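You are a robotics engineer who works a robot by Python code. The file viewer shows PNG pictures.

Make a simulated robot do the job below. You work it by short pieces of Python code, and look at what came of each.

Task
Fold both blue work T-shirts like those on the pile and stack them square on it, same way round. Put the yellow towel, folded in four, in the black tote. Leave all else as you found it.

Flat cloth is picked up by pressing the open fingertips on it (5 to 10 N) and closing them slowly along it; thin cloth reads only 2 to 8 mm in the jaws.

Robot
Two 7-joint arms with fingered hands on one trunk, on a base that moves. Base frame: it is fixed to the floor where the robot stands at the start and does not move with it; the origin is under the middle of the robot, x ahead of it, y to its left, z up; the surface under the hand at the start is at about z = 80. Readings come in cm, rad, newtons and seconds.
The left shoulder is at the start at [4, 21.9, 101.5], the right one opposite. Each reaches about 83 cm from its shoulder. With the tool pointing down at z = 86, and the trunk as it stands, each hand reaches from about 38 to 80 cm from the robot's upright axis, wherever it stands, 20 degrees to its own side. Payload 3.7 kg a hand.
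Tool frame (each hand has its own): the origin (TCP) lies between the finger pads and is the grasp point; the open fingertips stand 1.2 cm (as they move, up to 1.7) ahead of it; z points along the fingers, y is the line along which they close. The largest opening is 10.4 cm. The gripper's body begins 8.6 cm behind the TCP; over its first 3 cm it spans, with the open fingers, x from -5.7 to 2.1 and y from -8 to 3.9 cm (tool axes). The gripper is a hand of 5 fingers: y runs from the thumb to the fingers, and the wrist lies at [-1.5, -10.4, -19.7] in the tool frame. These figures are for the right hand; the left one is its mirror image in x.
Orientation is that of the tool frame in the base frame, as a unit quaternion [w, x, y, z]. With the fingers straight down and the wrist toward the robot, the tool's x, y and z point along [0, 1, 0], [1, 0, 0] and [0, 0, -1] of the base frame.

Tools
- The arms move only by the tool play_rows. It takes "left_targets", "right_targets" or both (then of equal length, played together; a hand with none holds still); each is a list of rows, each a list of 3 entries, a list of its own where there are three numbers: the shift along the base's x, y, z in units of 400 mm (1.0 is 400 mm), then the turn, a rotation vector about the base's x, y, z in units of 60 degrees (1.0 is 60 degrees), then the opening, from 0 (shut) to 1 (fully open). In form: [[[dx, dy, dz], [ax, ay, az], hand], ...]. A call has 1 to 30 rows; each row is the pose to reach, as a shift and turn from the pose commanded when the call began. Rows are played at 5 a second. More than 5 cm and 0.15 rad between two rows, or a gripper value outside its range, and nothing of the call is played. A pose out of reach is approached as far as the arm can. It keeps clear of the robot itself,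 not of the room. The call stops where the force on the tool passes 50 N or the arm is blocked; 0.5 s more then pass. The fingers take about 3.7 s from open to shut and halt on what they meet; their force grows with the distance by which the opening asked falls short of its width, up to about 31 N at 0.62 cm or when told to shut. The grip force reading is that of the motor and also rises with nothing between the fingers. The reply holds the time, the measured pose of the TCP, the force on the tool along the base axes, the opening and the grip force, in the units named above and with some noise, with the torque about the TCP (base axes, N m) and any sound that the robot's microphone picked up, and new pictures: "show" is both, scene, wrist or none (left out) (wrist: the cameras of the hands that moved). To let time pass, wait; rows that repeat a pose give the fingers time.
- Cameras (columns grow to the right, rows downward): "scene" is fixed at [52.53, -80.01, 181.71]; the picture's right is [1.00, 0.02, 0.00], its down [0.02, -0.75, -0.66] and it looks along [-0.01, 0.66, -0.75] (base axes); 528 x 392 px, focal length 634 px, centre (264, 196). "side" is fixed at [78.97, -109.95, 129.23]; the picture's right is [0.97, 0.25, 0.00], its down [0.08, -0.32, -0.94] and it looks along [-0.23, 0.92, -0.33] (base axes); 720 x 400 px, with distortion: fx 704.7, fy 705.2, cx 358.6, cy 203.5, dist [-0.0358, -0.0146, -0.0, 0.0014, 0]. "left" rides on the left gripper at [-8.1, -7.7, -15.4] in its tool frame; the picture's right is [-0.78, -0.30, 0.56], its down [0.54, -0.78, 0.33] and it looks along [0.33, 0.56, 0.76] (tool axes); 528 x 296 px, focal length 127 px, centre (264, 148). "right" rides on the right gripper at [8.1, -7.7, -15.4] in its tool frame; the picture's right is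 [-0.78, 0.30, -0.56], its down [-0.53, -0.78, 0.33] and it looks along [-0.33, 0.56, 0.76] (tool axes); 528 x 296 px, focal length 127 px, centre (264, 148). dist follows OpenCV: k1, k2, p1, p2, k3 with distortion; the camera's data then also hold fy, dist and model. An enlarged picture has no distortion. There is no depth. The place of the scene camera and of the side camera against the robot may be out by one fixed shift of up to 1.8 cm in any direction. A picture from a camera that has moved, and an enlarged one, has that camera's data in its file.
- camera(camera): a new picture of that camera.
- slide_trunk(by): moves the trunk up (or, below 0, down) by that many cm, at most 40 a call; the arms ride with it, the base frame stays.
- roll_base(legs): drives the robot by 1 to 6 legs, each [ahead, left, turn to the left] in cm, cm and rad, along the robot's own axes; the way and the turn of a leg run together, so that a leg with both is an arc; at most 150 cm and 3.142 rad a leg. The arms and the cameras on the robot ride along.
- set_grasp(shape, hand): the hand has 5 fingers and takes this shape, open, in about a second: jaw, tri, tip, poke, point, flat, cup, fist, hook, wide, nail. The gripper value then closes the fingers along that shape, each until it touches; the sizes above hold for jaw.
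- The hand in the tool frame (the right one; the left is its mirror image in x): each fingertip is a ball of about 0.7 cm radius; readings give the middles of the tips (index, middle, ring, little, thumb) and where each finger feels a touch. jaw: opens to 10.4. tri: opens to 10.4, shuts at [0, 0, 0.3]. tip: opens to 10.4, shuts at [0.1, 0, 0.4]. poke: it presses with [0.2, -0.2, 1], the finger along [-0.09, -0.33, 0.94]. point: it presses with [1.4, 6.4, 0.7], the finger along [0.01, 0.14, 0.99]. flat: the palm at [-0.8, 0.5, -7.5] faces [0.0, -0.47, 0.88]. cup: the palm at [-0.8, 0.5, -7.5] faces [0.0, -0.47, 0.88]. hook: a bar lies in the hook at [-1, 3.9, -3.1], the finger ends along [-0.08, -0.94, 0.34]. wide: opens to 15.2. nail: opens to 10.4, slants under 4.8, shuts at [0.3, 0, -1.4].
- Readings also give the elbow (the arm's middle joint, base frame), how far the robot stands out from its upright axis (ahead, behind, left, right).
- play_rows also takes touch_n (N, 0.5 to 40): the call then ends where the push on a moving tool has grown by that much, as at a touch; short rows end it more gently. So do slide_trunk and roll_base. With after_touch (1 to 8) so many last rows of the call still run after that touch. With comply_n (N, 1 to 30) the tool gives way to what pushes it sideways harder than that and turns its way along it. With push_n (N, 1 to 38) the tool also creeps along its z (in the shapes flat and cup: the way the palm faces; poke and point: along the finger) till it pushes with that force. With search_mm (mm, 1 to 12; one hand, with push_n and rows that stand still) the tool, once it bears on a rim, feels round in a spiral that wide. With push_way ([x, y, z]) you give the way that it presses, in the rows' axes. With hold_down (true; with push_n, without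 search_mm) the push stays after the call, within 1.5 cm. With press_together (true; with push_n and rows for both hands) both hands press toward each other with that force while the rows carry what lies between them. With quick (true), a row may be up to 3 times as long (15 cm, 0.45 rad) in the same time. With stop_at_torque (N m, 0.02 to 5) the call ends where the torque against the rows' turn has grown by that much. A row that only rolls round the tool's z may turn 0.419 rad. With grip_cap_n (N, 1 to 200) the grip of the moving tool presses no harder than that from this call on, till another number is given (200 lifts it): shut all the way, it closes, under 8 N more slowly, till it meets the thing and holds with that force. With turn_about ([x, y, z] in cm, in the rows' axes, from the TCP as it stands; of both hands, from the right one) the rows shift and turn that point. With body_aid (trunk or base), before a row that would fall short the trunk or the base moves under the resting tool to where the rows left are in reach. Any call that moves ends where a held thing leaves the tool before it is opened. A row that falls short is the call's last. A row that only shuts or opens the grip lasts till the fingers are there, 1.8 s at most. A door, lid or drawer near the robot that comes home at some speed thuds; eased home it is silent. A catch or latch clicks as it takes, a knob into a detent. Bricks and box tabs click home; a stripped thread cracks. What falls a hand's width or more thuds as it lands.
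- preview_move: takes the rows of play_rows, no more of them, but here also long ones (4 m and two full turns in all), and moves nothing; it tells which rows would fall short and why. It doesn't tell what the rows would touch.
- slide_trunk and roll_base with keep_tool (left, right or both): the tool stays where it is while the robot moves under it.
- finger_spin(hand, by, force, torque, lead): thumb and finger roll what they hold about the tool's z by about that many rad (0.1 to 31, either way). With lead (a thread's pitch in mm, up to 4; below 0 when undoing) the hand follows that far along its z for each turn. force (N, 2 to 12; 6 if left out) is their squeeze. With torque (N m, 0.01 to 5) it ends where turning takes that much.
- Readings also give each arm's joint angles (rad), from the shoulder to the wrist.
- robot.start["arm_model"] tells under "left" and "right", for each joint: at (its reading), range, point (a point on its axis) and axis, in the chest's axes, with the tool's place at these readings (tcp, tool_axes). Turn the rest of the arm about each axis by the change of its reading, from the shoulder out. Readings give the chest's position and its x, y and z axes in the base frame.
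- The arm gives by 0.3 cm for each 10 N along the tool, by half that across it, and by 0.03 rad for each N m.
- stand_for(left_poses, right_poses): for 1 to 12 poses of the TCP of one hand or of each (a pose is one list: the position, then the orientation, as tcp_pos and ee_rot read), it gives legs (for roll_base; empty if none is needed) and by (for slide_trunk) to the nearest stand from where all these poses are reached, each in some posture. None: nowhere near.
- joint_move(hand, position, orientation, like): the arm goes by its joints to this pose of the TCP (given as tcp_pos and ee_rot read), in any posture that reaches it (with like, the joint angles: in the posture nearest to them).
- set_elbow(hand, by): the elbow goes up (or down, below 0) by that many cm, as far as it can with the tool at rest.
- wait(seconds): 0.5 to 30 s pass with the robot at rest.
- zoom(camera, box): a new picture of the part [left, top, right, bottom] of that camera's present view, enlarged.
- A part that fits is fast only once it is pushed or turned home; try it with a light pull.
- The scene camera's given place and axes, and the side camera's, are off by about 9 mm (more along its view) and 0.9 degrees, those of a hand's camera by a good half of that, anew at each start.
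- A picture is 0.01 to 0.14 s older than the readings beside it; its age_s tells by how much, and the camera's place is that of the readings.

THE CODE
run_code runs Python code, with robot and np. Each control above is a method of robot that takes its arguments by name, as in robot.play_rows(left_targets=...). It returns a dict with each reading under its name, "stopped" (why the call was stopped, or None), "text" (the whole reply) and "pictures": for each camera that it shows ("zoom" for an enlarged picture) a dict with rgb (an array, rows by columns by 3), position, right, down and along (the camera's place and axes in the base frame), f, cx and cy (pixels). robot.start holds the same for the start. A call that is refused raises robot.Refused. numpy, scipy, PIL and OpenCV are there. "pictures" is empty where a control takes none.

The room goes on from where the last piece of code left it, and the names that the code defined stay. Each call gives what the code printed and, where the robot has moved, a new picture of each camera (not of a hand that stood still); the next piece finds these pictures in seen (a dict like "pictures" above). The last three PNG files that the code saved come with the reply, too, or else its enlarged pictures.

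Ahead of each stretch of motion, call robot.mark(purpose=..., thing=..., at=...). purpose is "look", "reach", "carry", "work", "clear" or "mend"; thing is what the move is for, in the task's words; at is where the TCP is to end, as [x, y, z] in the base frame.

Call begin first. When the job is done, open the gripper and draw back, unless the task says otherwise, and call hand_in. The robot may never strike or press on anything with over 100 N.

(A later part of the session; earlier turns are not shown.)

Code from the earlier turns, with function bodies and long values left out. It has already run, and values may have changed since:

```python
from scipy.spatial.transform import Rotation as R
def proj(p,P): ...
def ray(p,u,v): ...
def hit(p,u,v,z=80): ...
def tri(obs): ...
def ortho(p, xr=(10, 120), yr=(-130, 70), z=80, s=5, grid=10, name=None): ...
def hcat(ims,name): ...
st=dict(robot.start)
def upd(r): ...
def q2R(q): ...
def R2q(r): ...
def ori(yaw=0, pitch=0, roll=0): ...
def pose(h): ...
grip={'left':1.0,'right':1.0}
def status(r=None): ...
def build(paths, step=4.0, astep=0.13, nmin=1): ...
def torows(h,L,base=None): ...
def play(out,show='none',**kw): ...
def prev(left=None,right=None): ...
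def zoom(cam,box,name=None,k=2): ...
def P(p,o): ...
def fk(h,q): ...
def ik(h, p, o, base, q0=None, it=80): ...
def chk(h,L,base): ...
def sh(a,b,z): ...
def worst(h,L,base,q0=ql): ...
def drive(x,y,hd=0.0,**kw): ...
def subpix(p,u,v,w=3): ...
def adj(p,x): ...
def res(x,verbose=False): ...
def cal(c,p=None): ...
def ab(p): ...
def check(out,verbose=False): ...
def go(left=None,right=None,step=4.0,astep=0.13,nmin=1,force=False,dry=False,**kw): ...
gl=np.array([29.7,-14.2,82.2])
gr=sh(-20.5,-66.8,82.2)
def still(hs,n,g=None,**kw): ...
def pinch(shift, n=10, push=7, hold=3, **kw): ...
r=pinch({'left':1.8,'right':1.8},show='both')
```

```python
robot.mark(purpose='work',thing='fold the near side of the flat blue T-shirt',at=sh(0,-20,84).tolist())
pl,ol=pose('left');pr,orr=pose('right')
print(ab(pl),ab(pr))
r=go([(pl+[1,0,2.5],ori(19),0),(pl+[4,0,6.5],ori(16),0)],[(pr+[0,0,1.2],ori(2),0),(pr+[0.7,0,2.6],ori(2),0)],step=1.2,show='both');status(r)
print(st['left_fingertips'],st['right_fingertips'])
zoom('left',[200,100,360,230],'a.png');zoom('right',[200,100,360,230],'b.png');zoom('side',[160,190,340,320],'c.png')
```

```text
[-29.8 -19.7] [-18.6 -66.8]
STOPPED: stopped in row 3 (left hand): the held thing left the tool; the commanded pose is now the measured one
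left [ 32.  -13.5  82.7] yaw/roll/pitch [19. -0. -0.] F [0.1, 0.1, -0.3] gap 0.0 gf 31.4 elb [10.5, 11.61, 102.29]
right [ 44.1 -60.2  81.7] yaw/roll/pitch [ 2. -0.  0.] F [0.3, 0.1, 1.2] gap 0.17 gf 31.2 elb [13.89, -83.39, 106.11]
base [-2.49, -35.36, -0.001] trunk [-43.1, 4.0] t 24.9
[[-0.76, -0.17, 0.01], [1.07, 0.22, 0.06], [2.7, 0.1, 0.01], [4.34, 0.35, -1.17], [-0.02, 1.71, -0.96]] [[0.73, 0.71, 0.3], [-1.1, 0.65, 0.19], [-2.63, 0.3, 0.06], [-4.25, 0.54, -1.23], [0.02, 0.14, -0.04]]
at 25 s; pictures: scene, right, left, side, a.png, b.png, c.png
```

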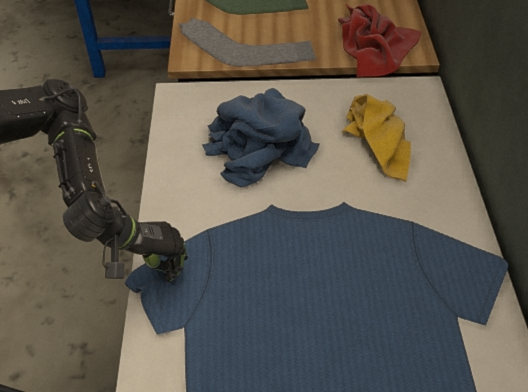

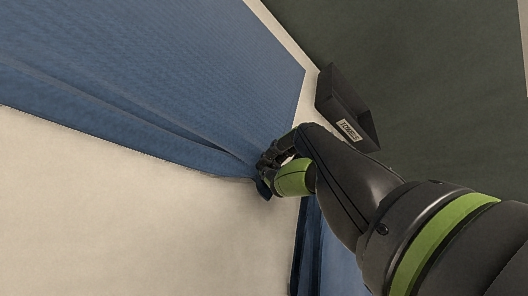

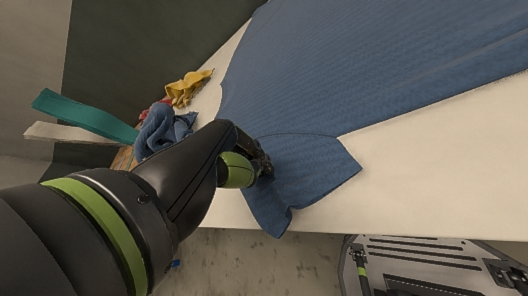

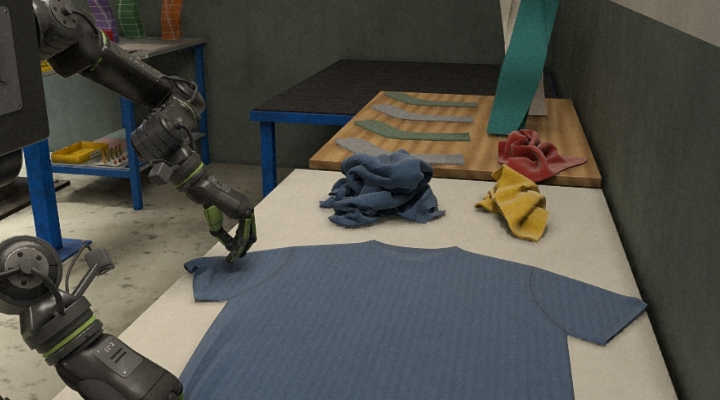

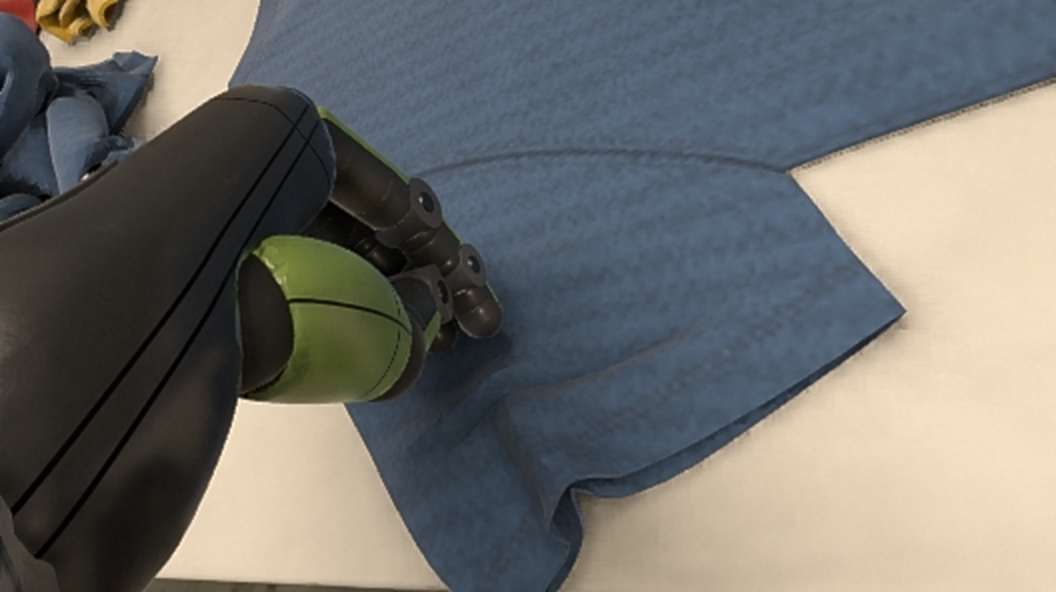

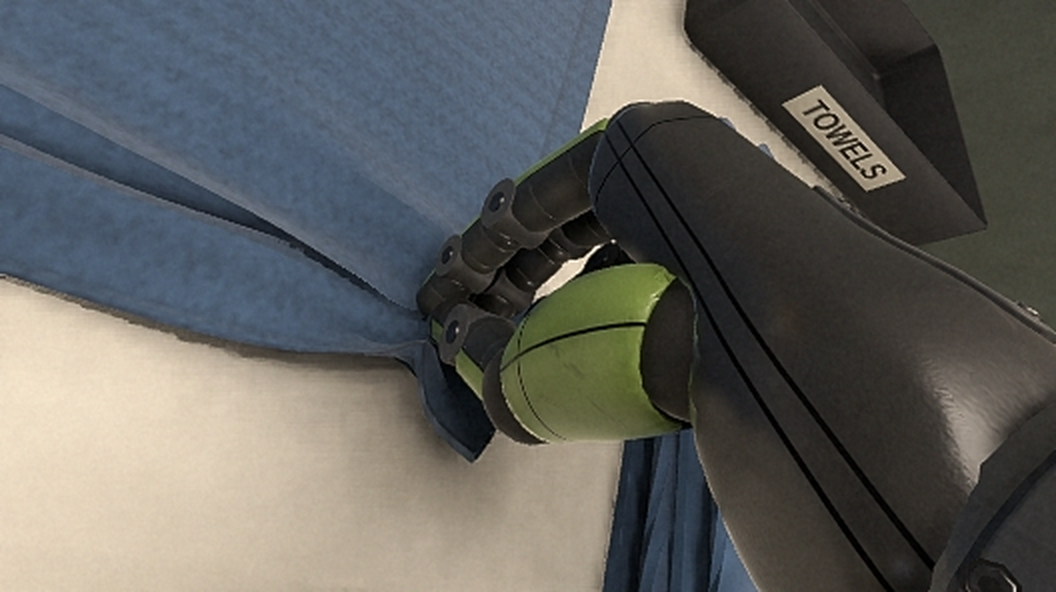

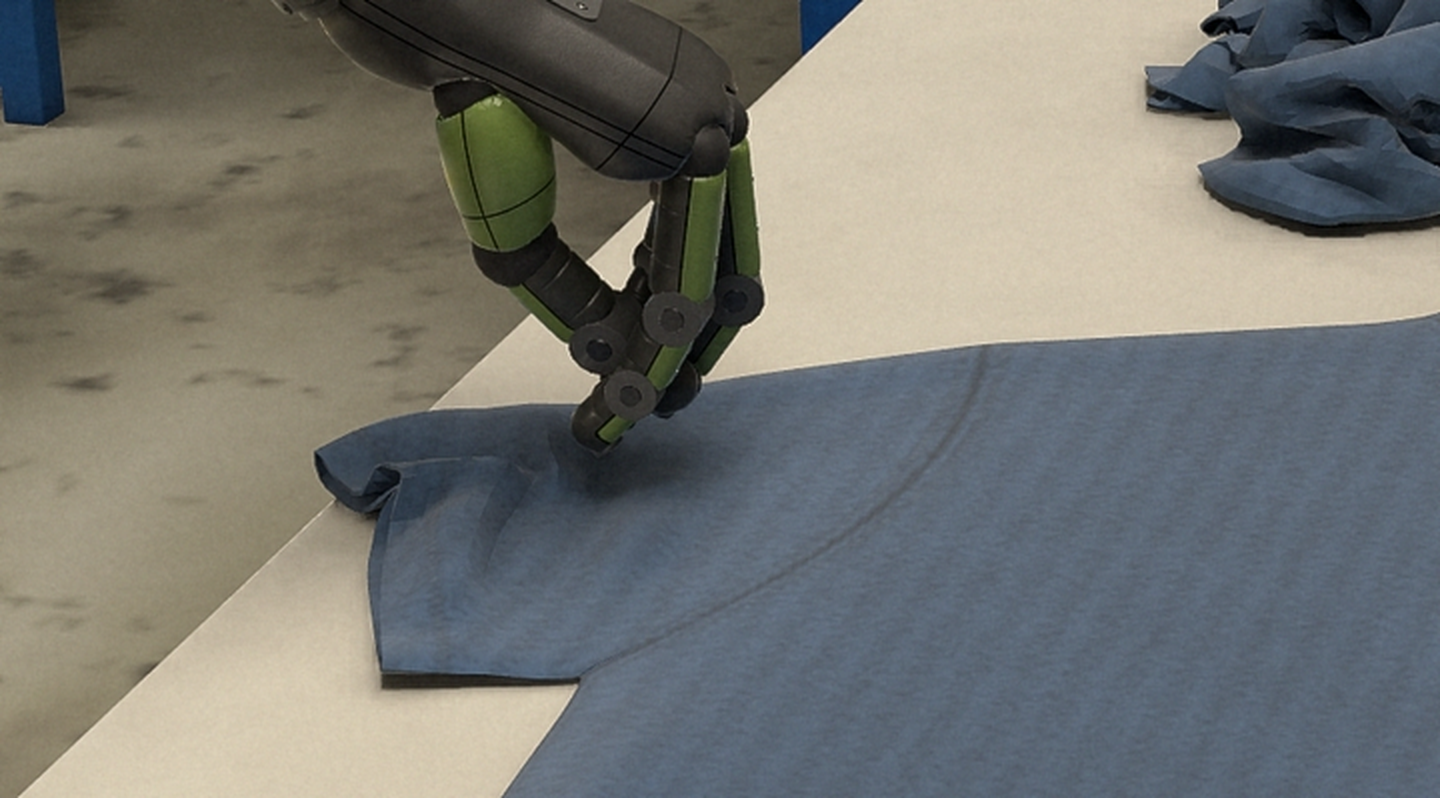

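```python
robot.mark(purpose='mend',thing='near sleeve of the flat blue T-shirt',at=[30.5,-14.3,81.3])
grip['left']=0;grip['right']=0
r=play({'right':[(*pose('right'),0)]},grip_cap_n=12);status(r)
pl,ol=pose('left')
r=go(left=[(pl+[-0.5,-0.3,0.8],ori(20),0.3),([30.6,-14.4,83.3],ori(20),0.62)],nmin=4,grip_cap_n=12,show='both');status(r)
print(st['left_fingertips'],st['right_fingertips'])
def tips(h):
    p,o=pose(h);return p+o.apply(st[h+'_fingertips'])
print(np.round(tips('left'),1))
hcat([ortho(cal(k),xr=(15,50),yr=(-35,5),z=80.5,s=14,grid=5) for k in ['scene','left']],'o.png')
```

```text
left [ 32.  -13.6  82.7] yaw/roll/pitch [19. -0. -0.] F [-0.1, 0.1, -0.4] gap 0.0 gf 3.1 elb [10.5, 11.61, 102.29]
right [ 44.1 -60.2  81.7] yaw/roll/pitch [ 2. -0.  0.] F [0.3, -0.4, 0.3] gap 0.14 gf 13.2 elb [13.89, -83.39, 106.11]
base [-2.5, -35.36, -0.001] trunk [-43.1, 4.0] t 26.2
left [ 30.6 -14.4  83.3] yaw/roll/pitch [20. -0.  0.] F [0.2, -0.2, -0.2] gap 6.54 gf 0.0 elb [10.4, 11.19, 101.6]
right [ 44.1 -60.2  81.7] yaw/roll/pitch [ 2. -0.  0.] F [0.7, -0.3, 0.5] gap 0.0 gf 12.5 elb [13.89, -83.39, 106.11]
base [-2.49, -35.36, -0.001] trunk [-43.1, 4.0] t 28.4
[[-0.58, 3.91, 0.46], [1.08, 3.88, 0.41], [2.74, 4.03, -0.04], [4.3, 4.2, -1.24], [0.01, -4.02, 0.26]] [[0.74, 0.73, 0.41], [-1.11, 0.53, 0.34], [-2.68, 0.09, 0.0], [-4.24, 0.28, -1.11], [-0.16, 0.15, -0.08]]
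[[ 34.4 -13.6  82.8]
 [ 33.9 -12.1  82.9]
 [ 33.4 -10.4  83.3]
 [ 33.1  -8.9  84.5]
 [ 26.8 -15.7  83. ]]
at 28 s; pictures: scene, left, side, o.png
```

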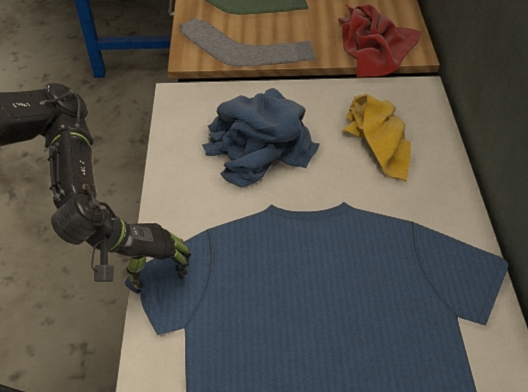

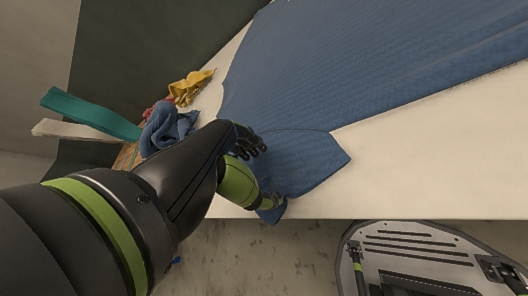

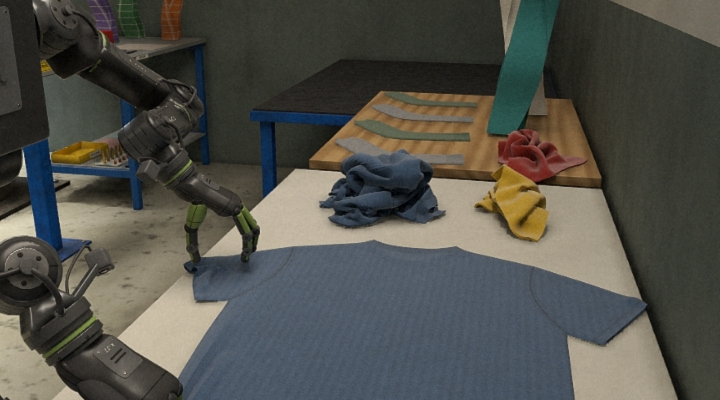

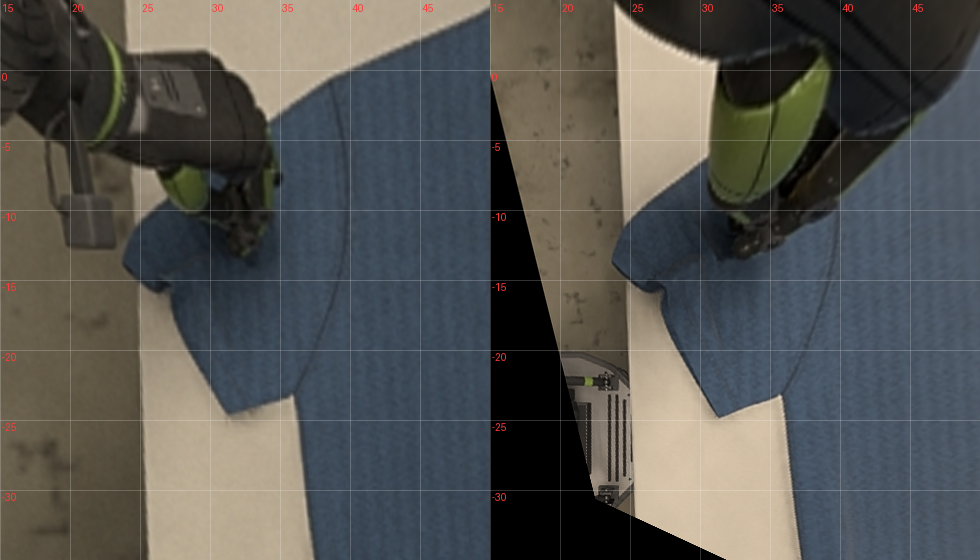

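```python
r=go(left=[([31.5,-14.2,81.9],ori(20),0.62)],step=0.8)
r=still(['left'],6,push_n=7);status(r);print(st['left_moment'])
r=pinch({'left':1.0},n=14,hold=3,grip_cap_n=12,show='both');status(r)
print(st['left_fingertips'],st['right_fingertips'])
zoom('left',[200,100,360,230],'a.png');zoom('right',[200,100,360,230],'b.png');zoom('side',[160,190,340,320],'c.png')
```

```text
left [ 31.6 -14.2  81.2] yaw/roll/pitch [20.  0.  0.] F [-0.7, 1.2, 7.8] gap 6.4 gf 0.1 elb [10.2, 10.8, 101.09]
right [ 44.  -60.2  81.7] yaw/roll/pitch [ 2. -0.  0.] F [0.4, -0.2, 0.4] gap 0.0 gf 11.9 elb [13.89, -83.39, 106.11]
base [-2.5, -35.36, -0.001] trunk [-43.1, 4.0] t 31.2
[-0.06, 0.11, -0.05]
left [ 32.5 -13.9  81.2] yaw/roll/pitch [20.  0.  0.] F [-1.2, 0.5, 8.4] gap 1.29 gf 12.1 elb [10.4, 10.89, 101.2]
right [ 44.  -60.2  81.8] yaw/roll/pitch [ 2. -0.  0.] F [0.3, -0.4, 0.4] gap 0.0 gf 12.1 elb [13.89, -83.39, 106.11]
base [-2.5, -35.36, -0.001] trunk [-43.1, 4.0] t 37.5
[[-0.64, 1.1, 0.26], [1.09, 1.15, 0.29], [2.69, 0.93, 0.08], [4.26, 1.13, -1.2], [-0.07, -0.66, 0.05]] [[0.74, 0.73, 0.41], [-1.11, 0.53, 0.34], [-2.68, 0.09, 0.0], [-4.24, 0.28, -1.11], [-0.16, 0.15, -0.08]]
at 37 s; pictures: scene, left, side, a.png, b.png, c.png
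```

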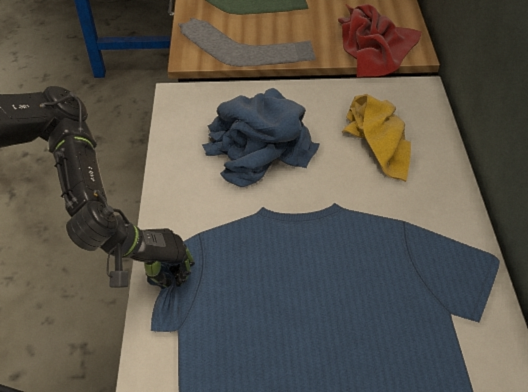

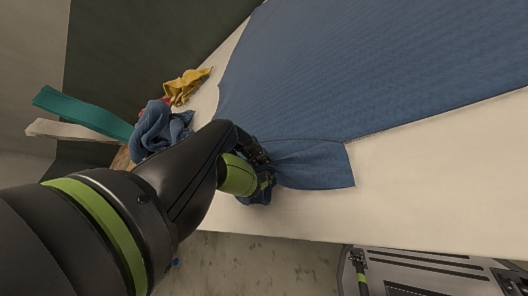

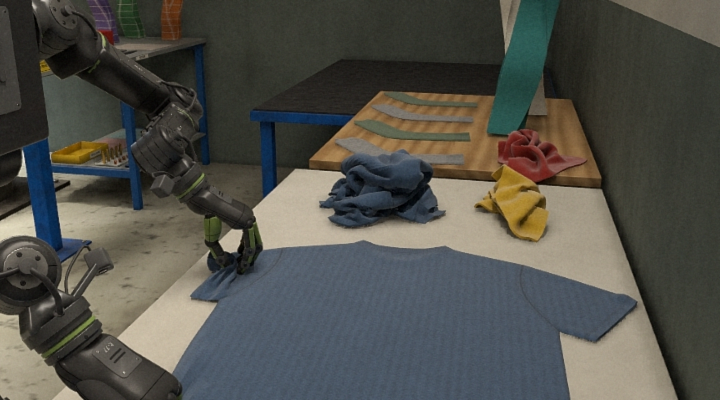

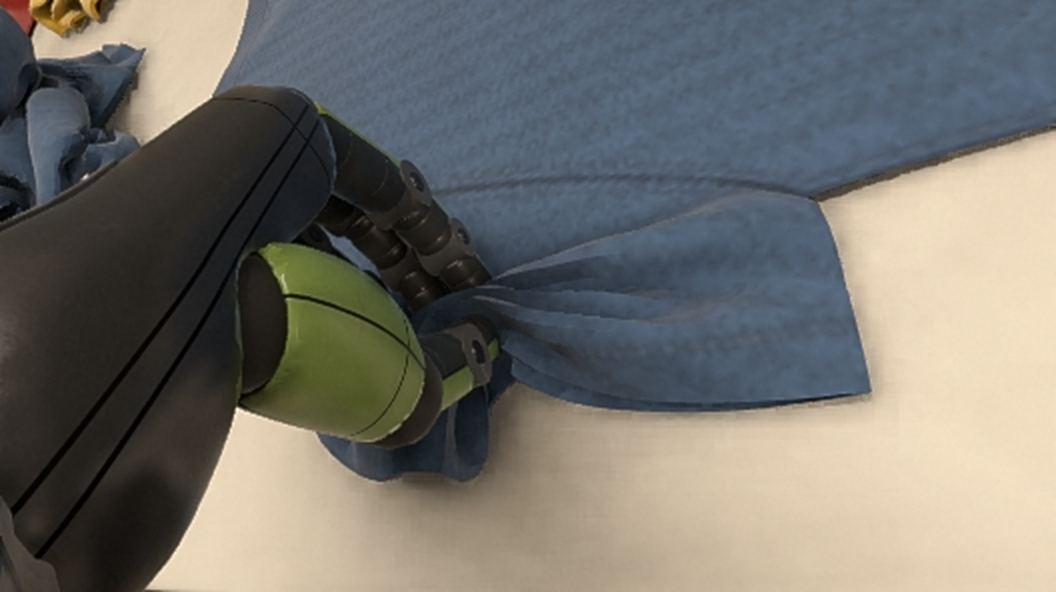

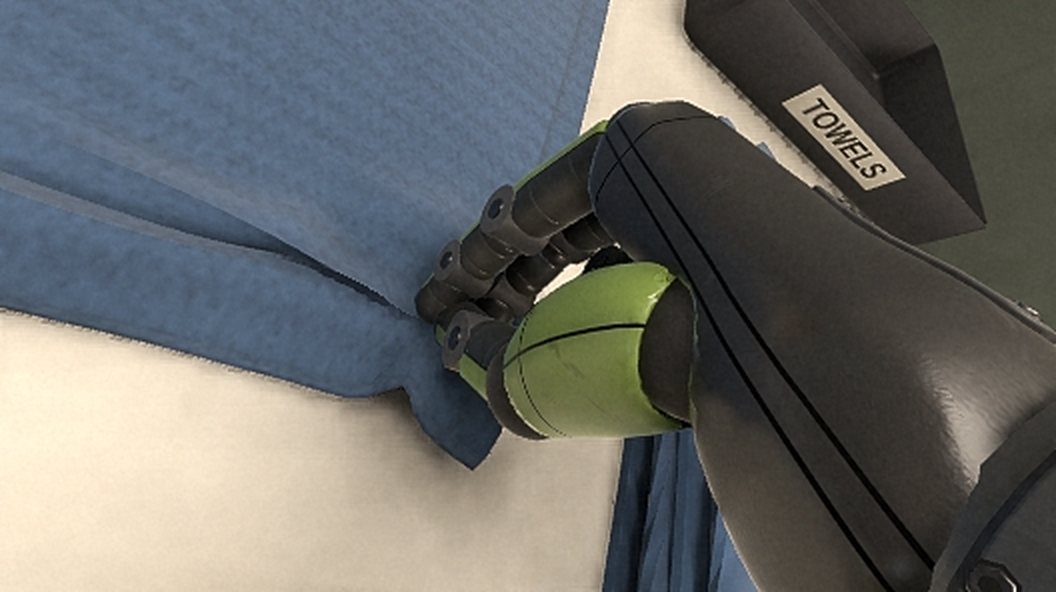

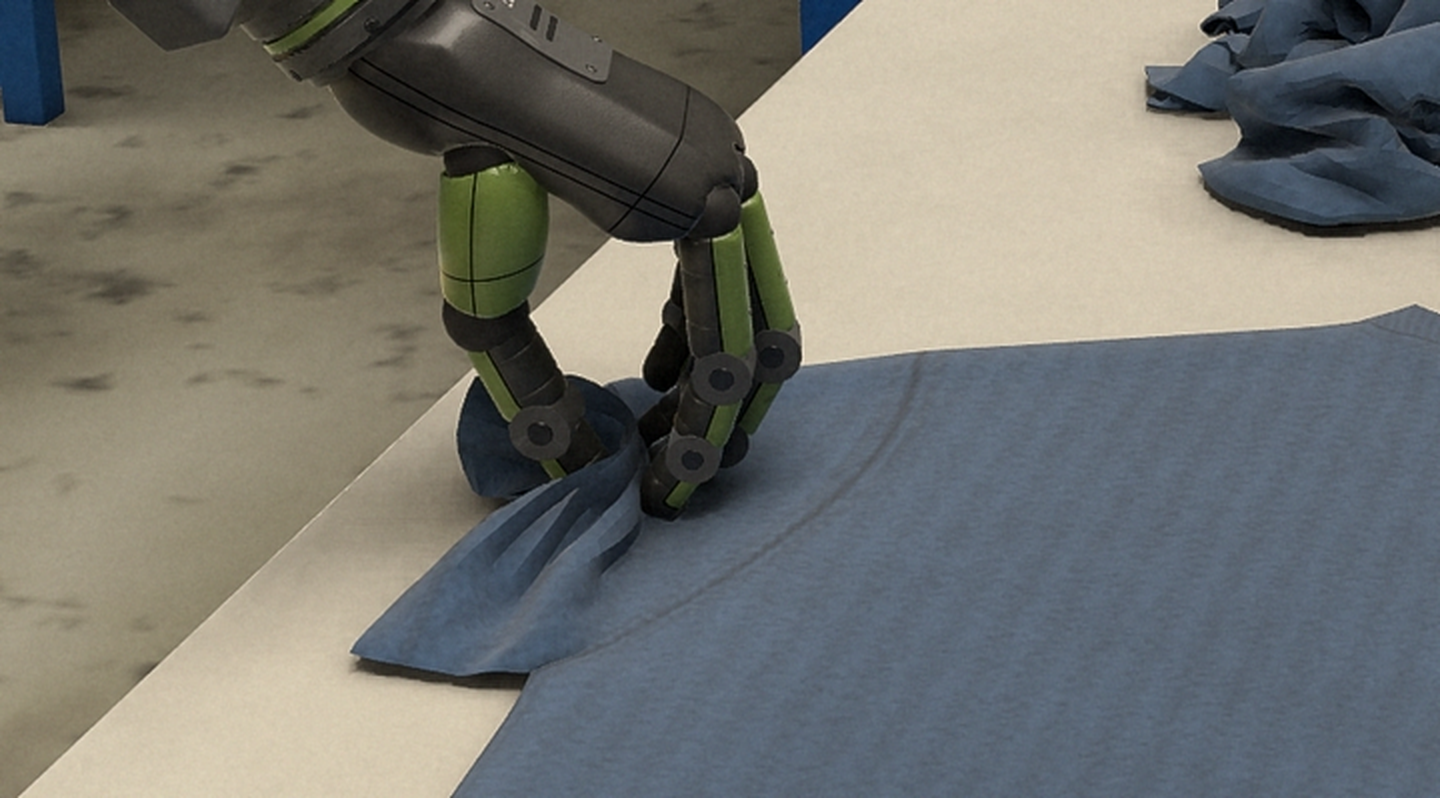

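```python
def cam(c): return cal(c,robot.camera(camera=c)['pictures'][c])
def views(cs,xr,yr,z=80.4,s=6,name='o.png',grid=5):
    ps={c:cam(c) for c in cs}
    hcat([ortho(ps[c],xr=xr,yr=yr,z=z,s=s,grid=grid) for c in cs],name);return ps
ps=views(['scene','left','right'],(20,100),(-75,15),s=7)
for n,u,v in[('nn',263,207),('nf',335,203),('af',451,314),('tf',499,259)]:print(n,np.round(hit(ps['scene'],u,v,80.3),1))
print('hf',hit(ps['right'],303,69,80.3))
```

```text
nn [49.8  5.6 80.3]
nf [65.   6.8 80.3]
af [ 84.5 -19.9  80.3]
tf [96.1 -7.5 80.3]
hf [ 85.30408978 -60.96669442  80.3       ]
at 37 s; pictures: o.png
```

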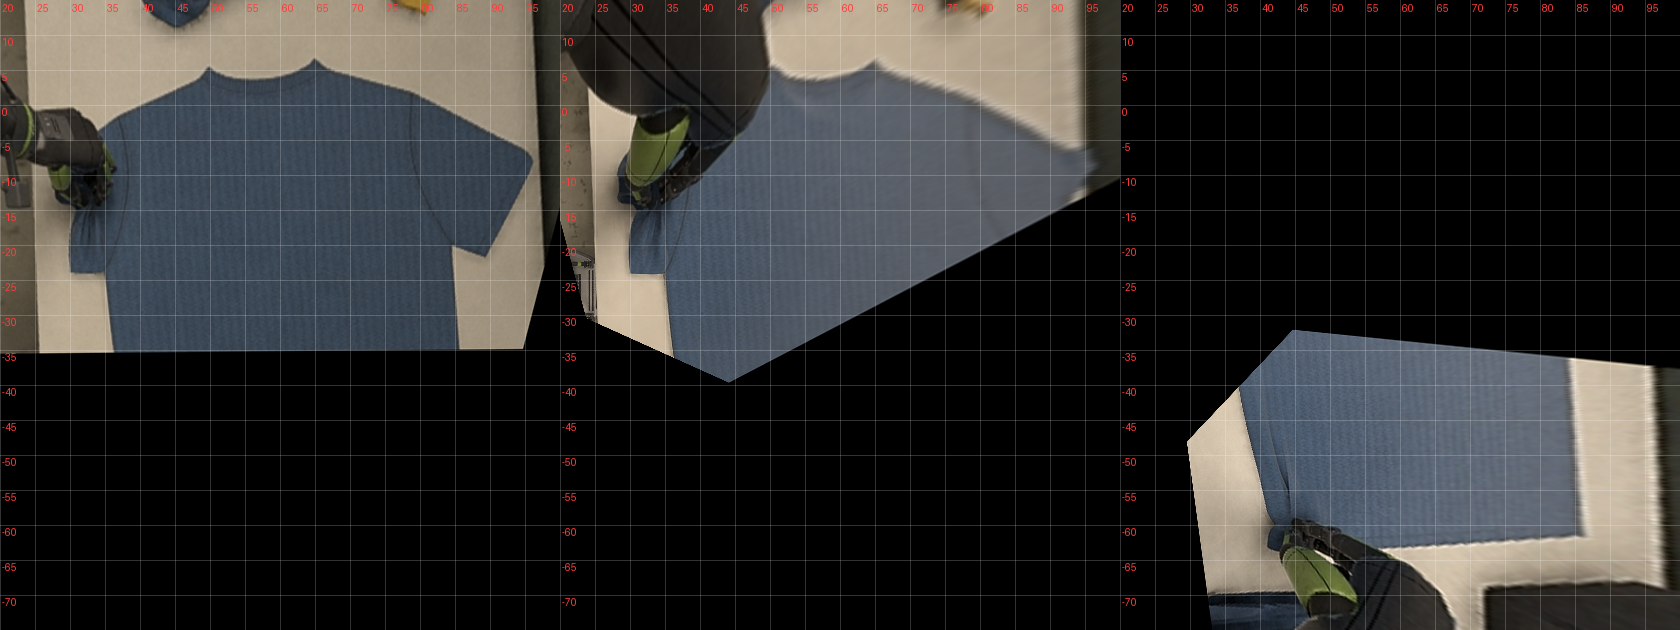

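```python
th=np.radians(4.4);V=np.array([np.cos(th),np.sin(th),0]);U=np.array([-np.sin(th),np.cos(th),0]);C0=np.array([57.4,6.2,0])
robot.mark(purpose='mend',thing='near hem corner of the flat blue T-shirt',at=[42.3,-58.3,81.3])
pr,orr=pose('right')
r=go(right=[(pr+[0,0,2.5],ori(15),0.1),([42.4,-58.3,84.6],ori(75),0.58),([42.3,-58.3,82.0],ori(85),0.58)],step=1.0,show='wrist');status(r)
print(np.round(tips('right'),1))
zoom('right',[170,80,380,240],'b.png')
```

```text
left [ 32.5 -13.9  81.2] yaw/roll/pitch [20.  0.  0.] F [-1.3, 0.4, 8.7] gap 1.26 gf 11.9 elb [10.41, 10.91, 101.32]
right [ 42.3 -58.4  82. ] yaw/roll/pitch [85. -0. -0.] F [0.1, -0.3, 0.9] gap 5.92 gf 0.0 elb [17.48, -82.31, 108.08]
base [-2.49, -35.36, -0.001] trunk [-43.1, 4.0] t 41.4
[[ 42.  -54.7  81.6]
 [ 43.7 -54.8  81.6]
 [ 45.4 -54.9  82. ]
 [ 46.9 -54.8  83.2]
 [ 42.  -62.1  81.7]]
at 41 s; pictures: scene, right, side, b.png
```

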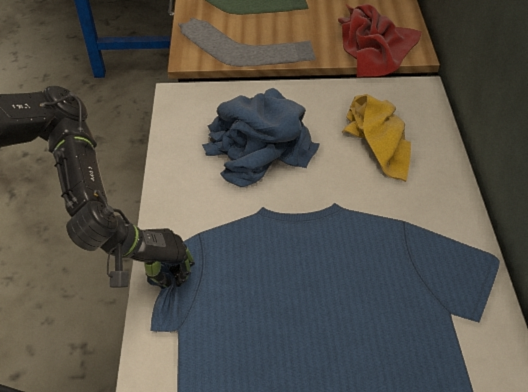

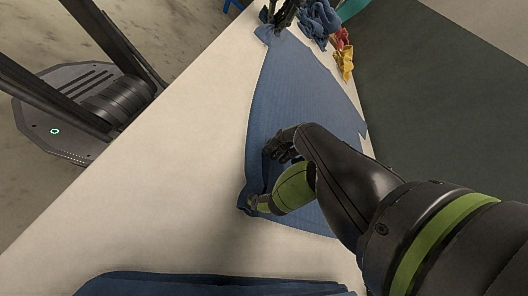

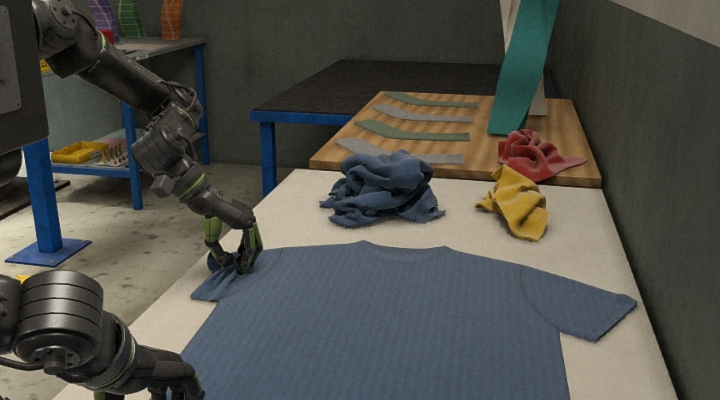

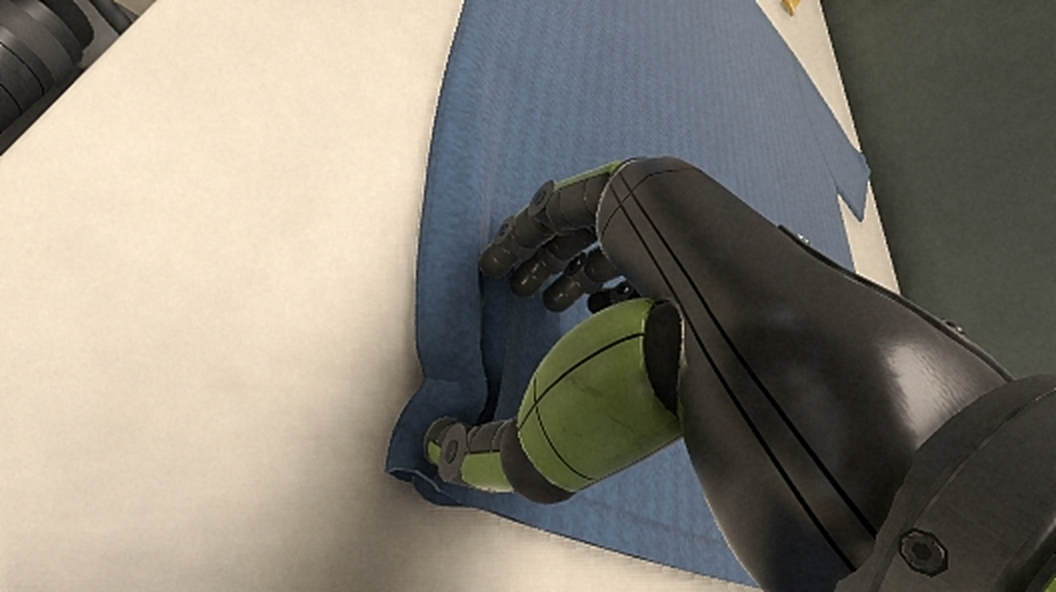

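```python
r=still(['right'],6,push_n=7);status(r)
r=pinch({'right':1.5},n=10,hold=3,grip_cap_n=12,show='wrist');status(r)
print(st['left_fingertips'],st['right_fingertips'])
zoom('right',[170,80,380,240],'b.png')
```

```text
left [ 32.5 -13.9  81.2] yaw/roll/pitch [20.  0.  0.] F [-0.8, 0.1, 8.1] gap 1.26 gf 12.0 elb [10.41, 10.91, 101.32]
right [ 42.4 -58.4  81.4] yaw/roll/pitch [85. -0. -0.] F [0.4, -0.9, 6.5] gap 5.98 gf 0.1 elb [17.61, -82.21, 107.8]
base [-2.49, -35.37, -0.001] trunk [-43.1, 4.0] t 43.1
left [ 32.5 -13.9  81.2] yaw/roll/pitch [20. -0.  0.] F [-0.2, -0.3, 7.7] gap 1.26 gf 12.1 elb [10.4, 10.8, 101.29]
right [ 42.5 -56.8  81.2] yaw/roll/pitch [85. -0.  0.] F [-0.1, -0.1, 8.2] gap 1.36 gf 12.0 elb [18.09, -81.59, 107.29]
base [-2.5, -35.37, -0.001] trunk [-43.1, 4.0] t 46.1
[[-0.64, 1.1, 0.26], [1.11, 1.17, 0.22], [2.62, 0.72, -0.07], [4.26, 1.13, -1.2], [-0.07, -0.66, 0.05]] [[0.68, 1.23, 0.21], [-1.08, 1.37, 0.3], [-2.81, 0.89, 0.0], [-4.3, 1.09, -1.24], [0.09, -0.69, 0.1]]
at 46 s; pictures: scene, right, side, b.png
```

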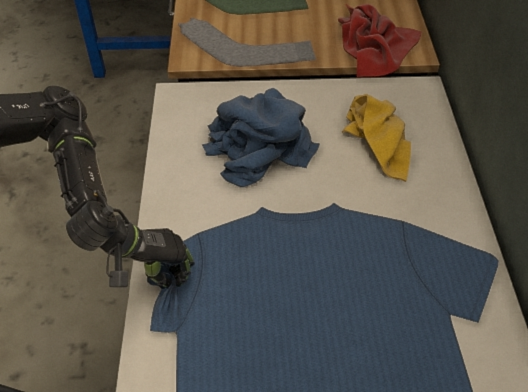

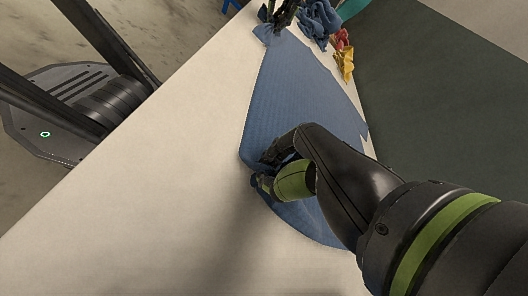

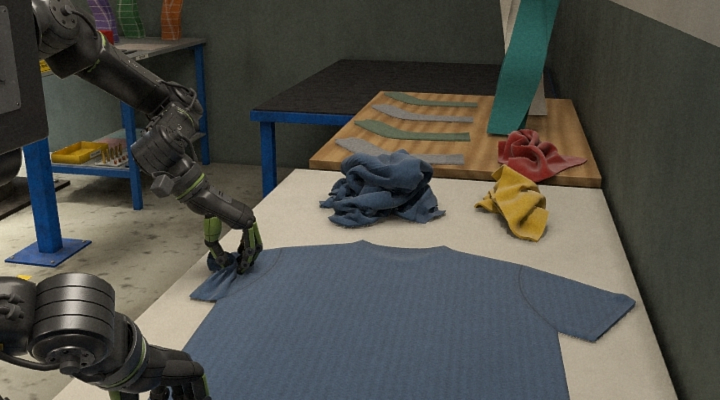

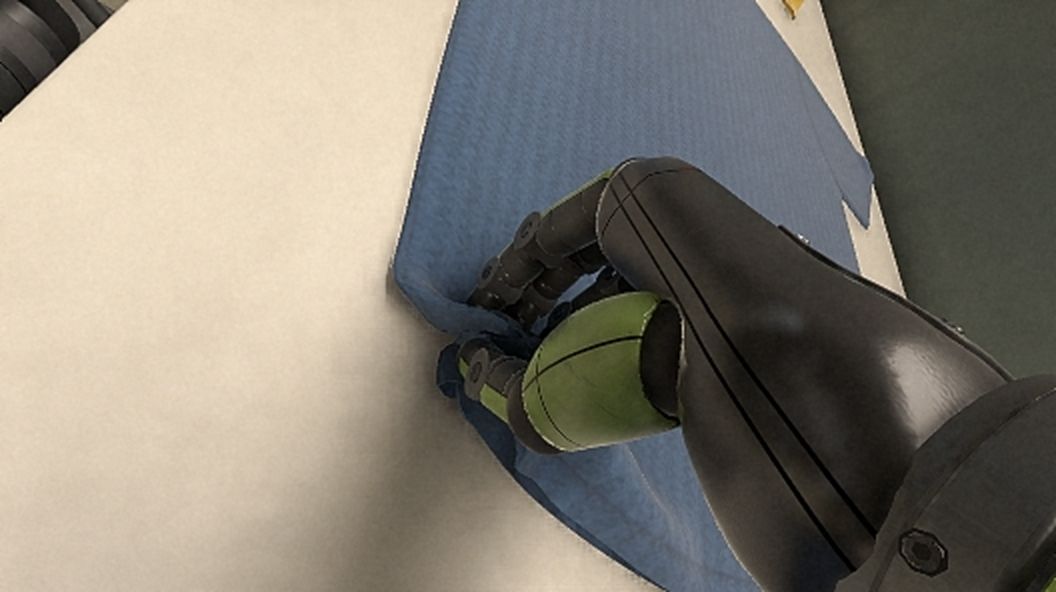

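```python
C0=np.array([57.2,6.2,0])
def tilt(axis,deg,o): return R.from_rotvec(np.array(axis)*np.radians(deg))*o
robot.mark(purpose='work',thing='fold the near side of the flat blue T-shirt',at=sh(-2,-18.2,84).tolist())
print(ab(pose('left')[0]),ab(pose('right')[0]))
L=[(sh(-24.5,-18.2,84.5),ori(18),0),(sh(-14,-18.2,93),tilt(U,12,ori(5)),0)]
Rr=[(sh(-19,-61.9,83.5),ori(87),0),(sh(-13.8,-62.3,88),tilt(U,20,ori(90)),0)]
L2=[(sh(-8,-18.2,90),tilt(U,20,ori(-3)),0),(sh(-2,-18.2,84.5),tilt(U,25,ori(-10)),0)]
R2_=[(sh(-10,-62.5,87),tilt(U,32,ori(92)),0),(sh(-7.5,-62.8,84.5),tilt(U,40,ori(94)),0)]
go(L+L2,Rr+R2_,step=1.5,dry=True)
r=go(L,Rr,step=1.5,show='both');status(r)
```

```text
[-26.2 -18.2] [-19.5 -61.7]
right hand would fall short: row 16, 17, 18, 19, 20, 21, 22, 23, 24 (row 16: the arm is stretched; short by 0.6 cm and 0.035 rad; no clear posture reaches the last pose from here; it does with the base 20.0 cm ahead and 0.0 to the left; with body_aid the robot looks for a place from which the rows are in reach)
left [ 44.6 -13.   92.6] yaw/roll/pitch [  5.   1. -12.] F [0.5, -0.4, -0.8] gap 0.73 gf 11.7 elb [19.61, 8.9, 106.1]
right [ 48.2 -57.   87.7] yaw/roll/pitch [90. 20. -2.] F [0.4, 0.5, -0.3] gap 0.91 gf 11.7 elb [27.59, -72.7, 109.69]
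base [-2.49, -35.36, -0.001] trunk [-43.1, 4.0] t 49.8
at 50 s; pictures: scene, right, left, side
```

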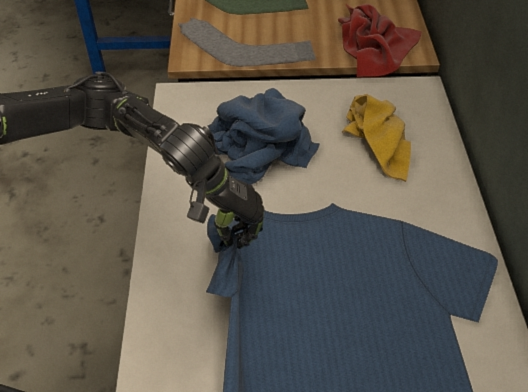

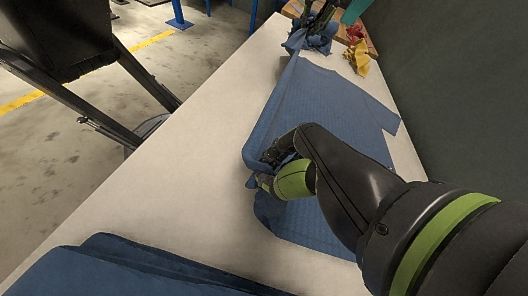

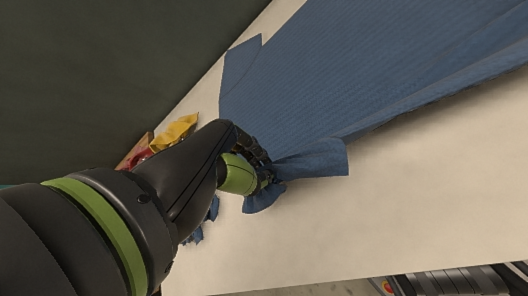

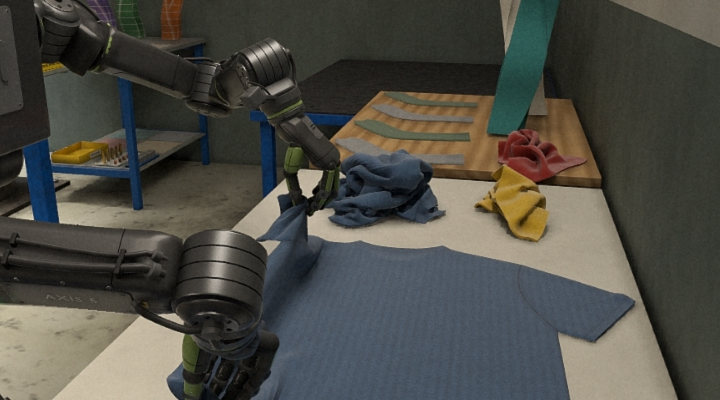

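```python
r=drive(11,-35.4,keep_tool='both');status(r)
r=go(L2,R2_,step=1.5,show='both');status(r)
ps=views(['scene','left','right'],(20,100),(-75,15),s=7)
```

```text
left [ 44.4 -12.9  92.6] yaw/roll/pitch [  5.   0. -12.] F [0.8, -0.6, -0.6] gap 0.73 gf 12.2 elb [26.0, 13.8, 107.82]
right [ 48.  -57.   87.7] yaw/roll/pitch [90. 20. -2.] F [0.7, 0.4, 0.3] gap 0.91 gf 11.9 elb [31.6, -82.49, 109.29]
base [10.69, -35.56, 0.001] trunk [-43.2, 4.0] t 53.5
left [ 56.6 -12.1  84.5] yaw/roll/pitch [ -9.  -6. -24.] F [1.4, -0.8, -0.8] gap 0.73 gf 12.1 elb [31.58, 8.69, 104.31]
right [ 54.6 -57.   84.5] yaw/roll/pitch [94. 40. -0.] F [0.4, 1.1, 0.3] gap 0.91 gf 12.1 elb [40.9, -70.58, 106.89]
base [10.68, -35.55, 0.001] trunk [-43.2, 4.0] t 56.4
at 57 s; pictures: scene, right, left, side, o.png
```

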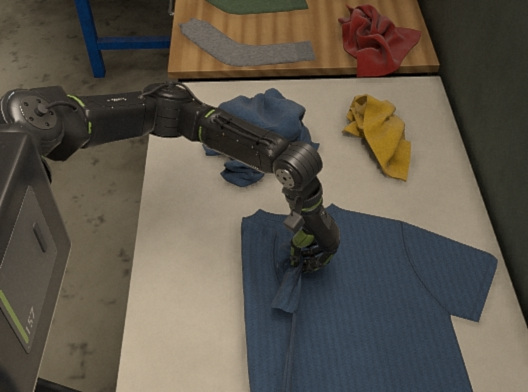

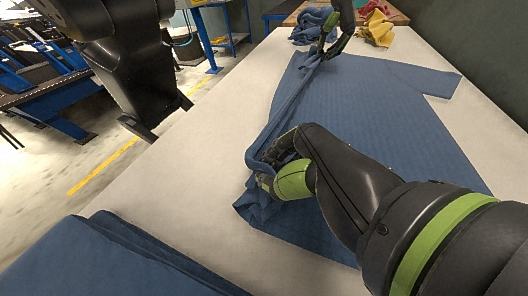

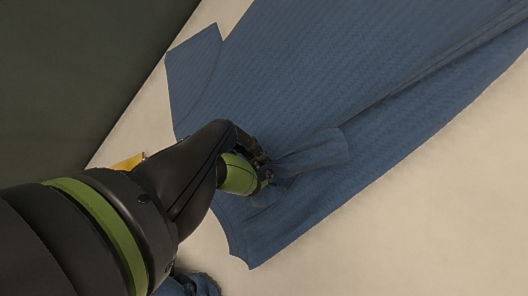

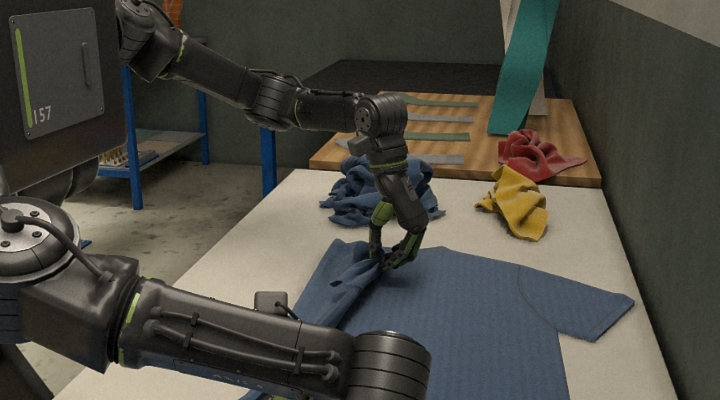

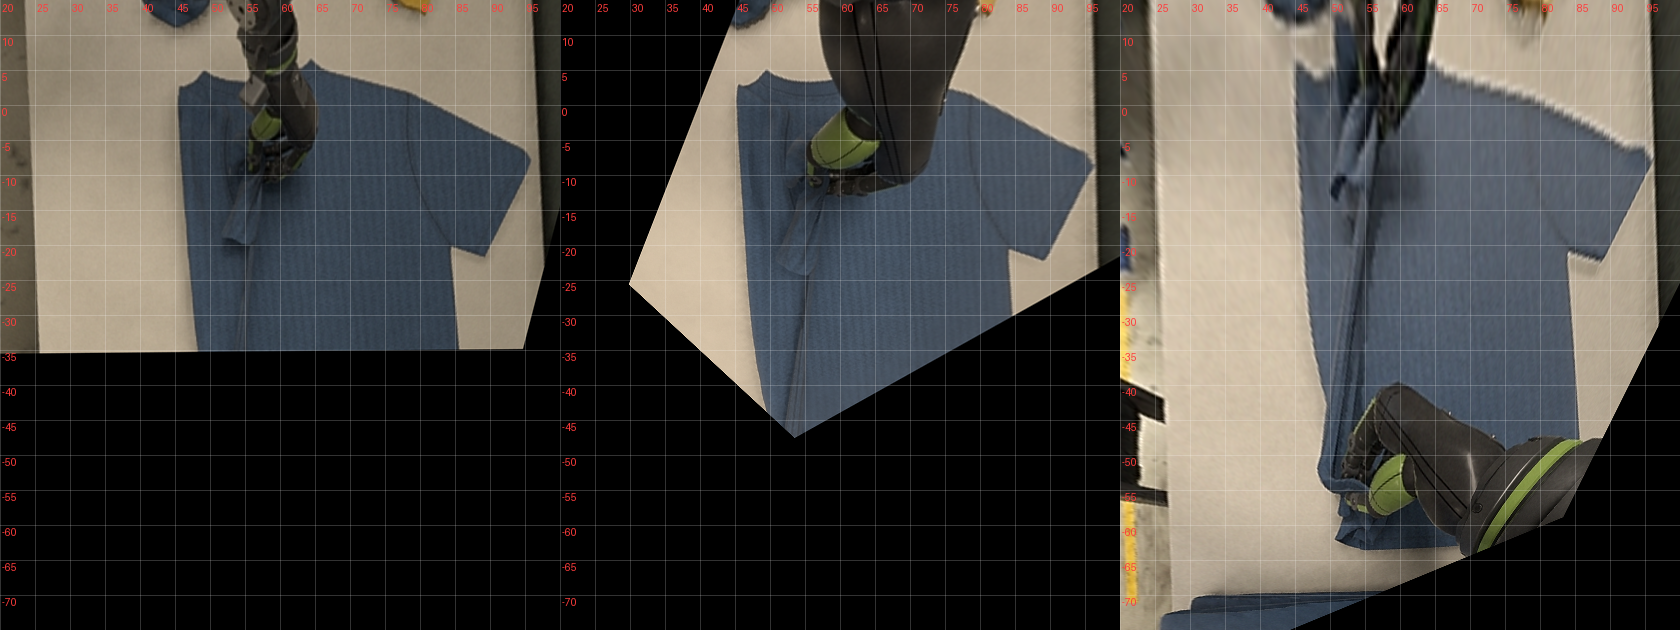

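```python
L=[(sh(-3,-18.2,83.0),tilt(U,15,ori(-10)),0),(sh(-1.5,-18.2,82.8),tilt(U,8,ori(-8)),0.3),(sh(9,-19,82.6),tilt(U,4,ori(-8)),0.3),(sh(13,-19,90),ori(-5),0.4)]
Rr=[(sh(-8.2,-63.3,83.6),tilt(U,40,ori(94)),0),(sh(-8.2,-64.3,83.6),tilt(U,40,ori(94)),0.45),(sh(-5,-64.5,86),tilt(U,25,ori(90)),0.5),(sh(-4,-64.5,92),tilt(U,5,ori(80)),0.5)]
robot.mark(purpose='clear',thing='near flap of the flat blue T-shirt',at=sh(13,-19,90).tolist())
r=go(L,Rr,step=1.8,nmin=5,show='both');status(r)
ps=views(['scene','left','right'],(20,100),(-75,15),s=7)
```

```text
left [ 71.6 -11.8  90. ] yaw/roll/pitch [-6.  0. -0.] F [0.0, 0.5, -0.4] gap 4.09 gf 0.0 elb [36.01, 5.19, 105.11]
right [ 58.1 -58.5  92. ] yaw/roll/pitch [80.  5. -1.] F [0.4, -0.1, -0.1] gap 5.08 gf 0.0 elb [33.09, -82.1, 111.19]
base [10.68, -35.55, 0.001] trunk [-43.2, 4.0] t 61.3
at 61 s; pictures: scene, right, left, side, o.png
```

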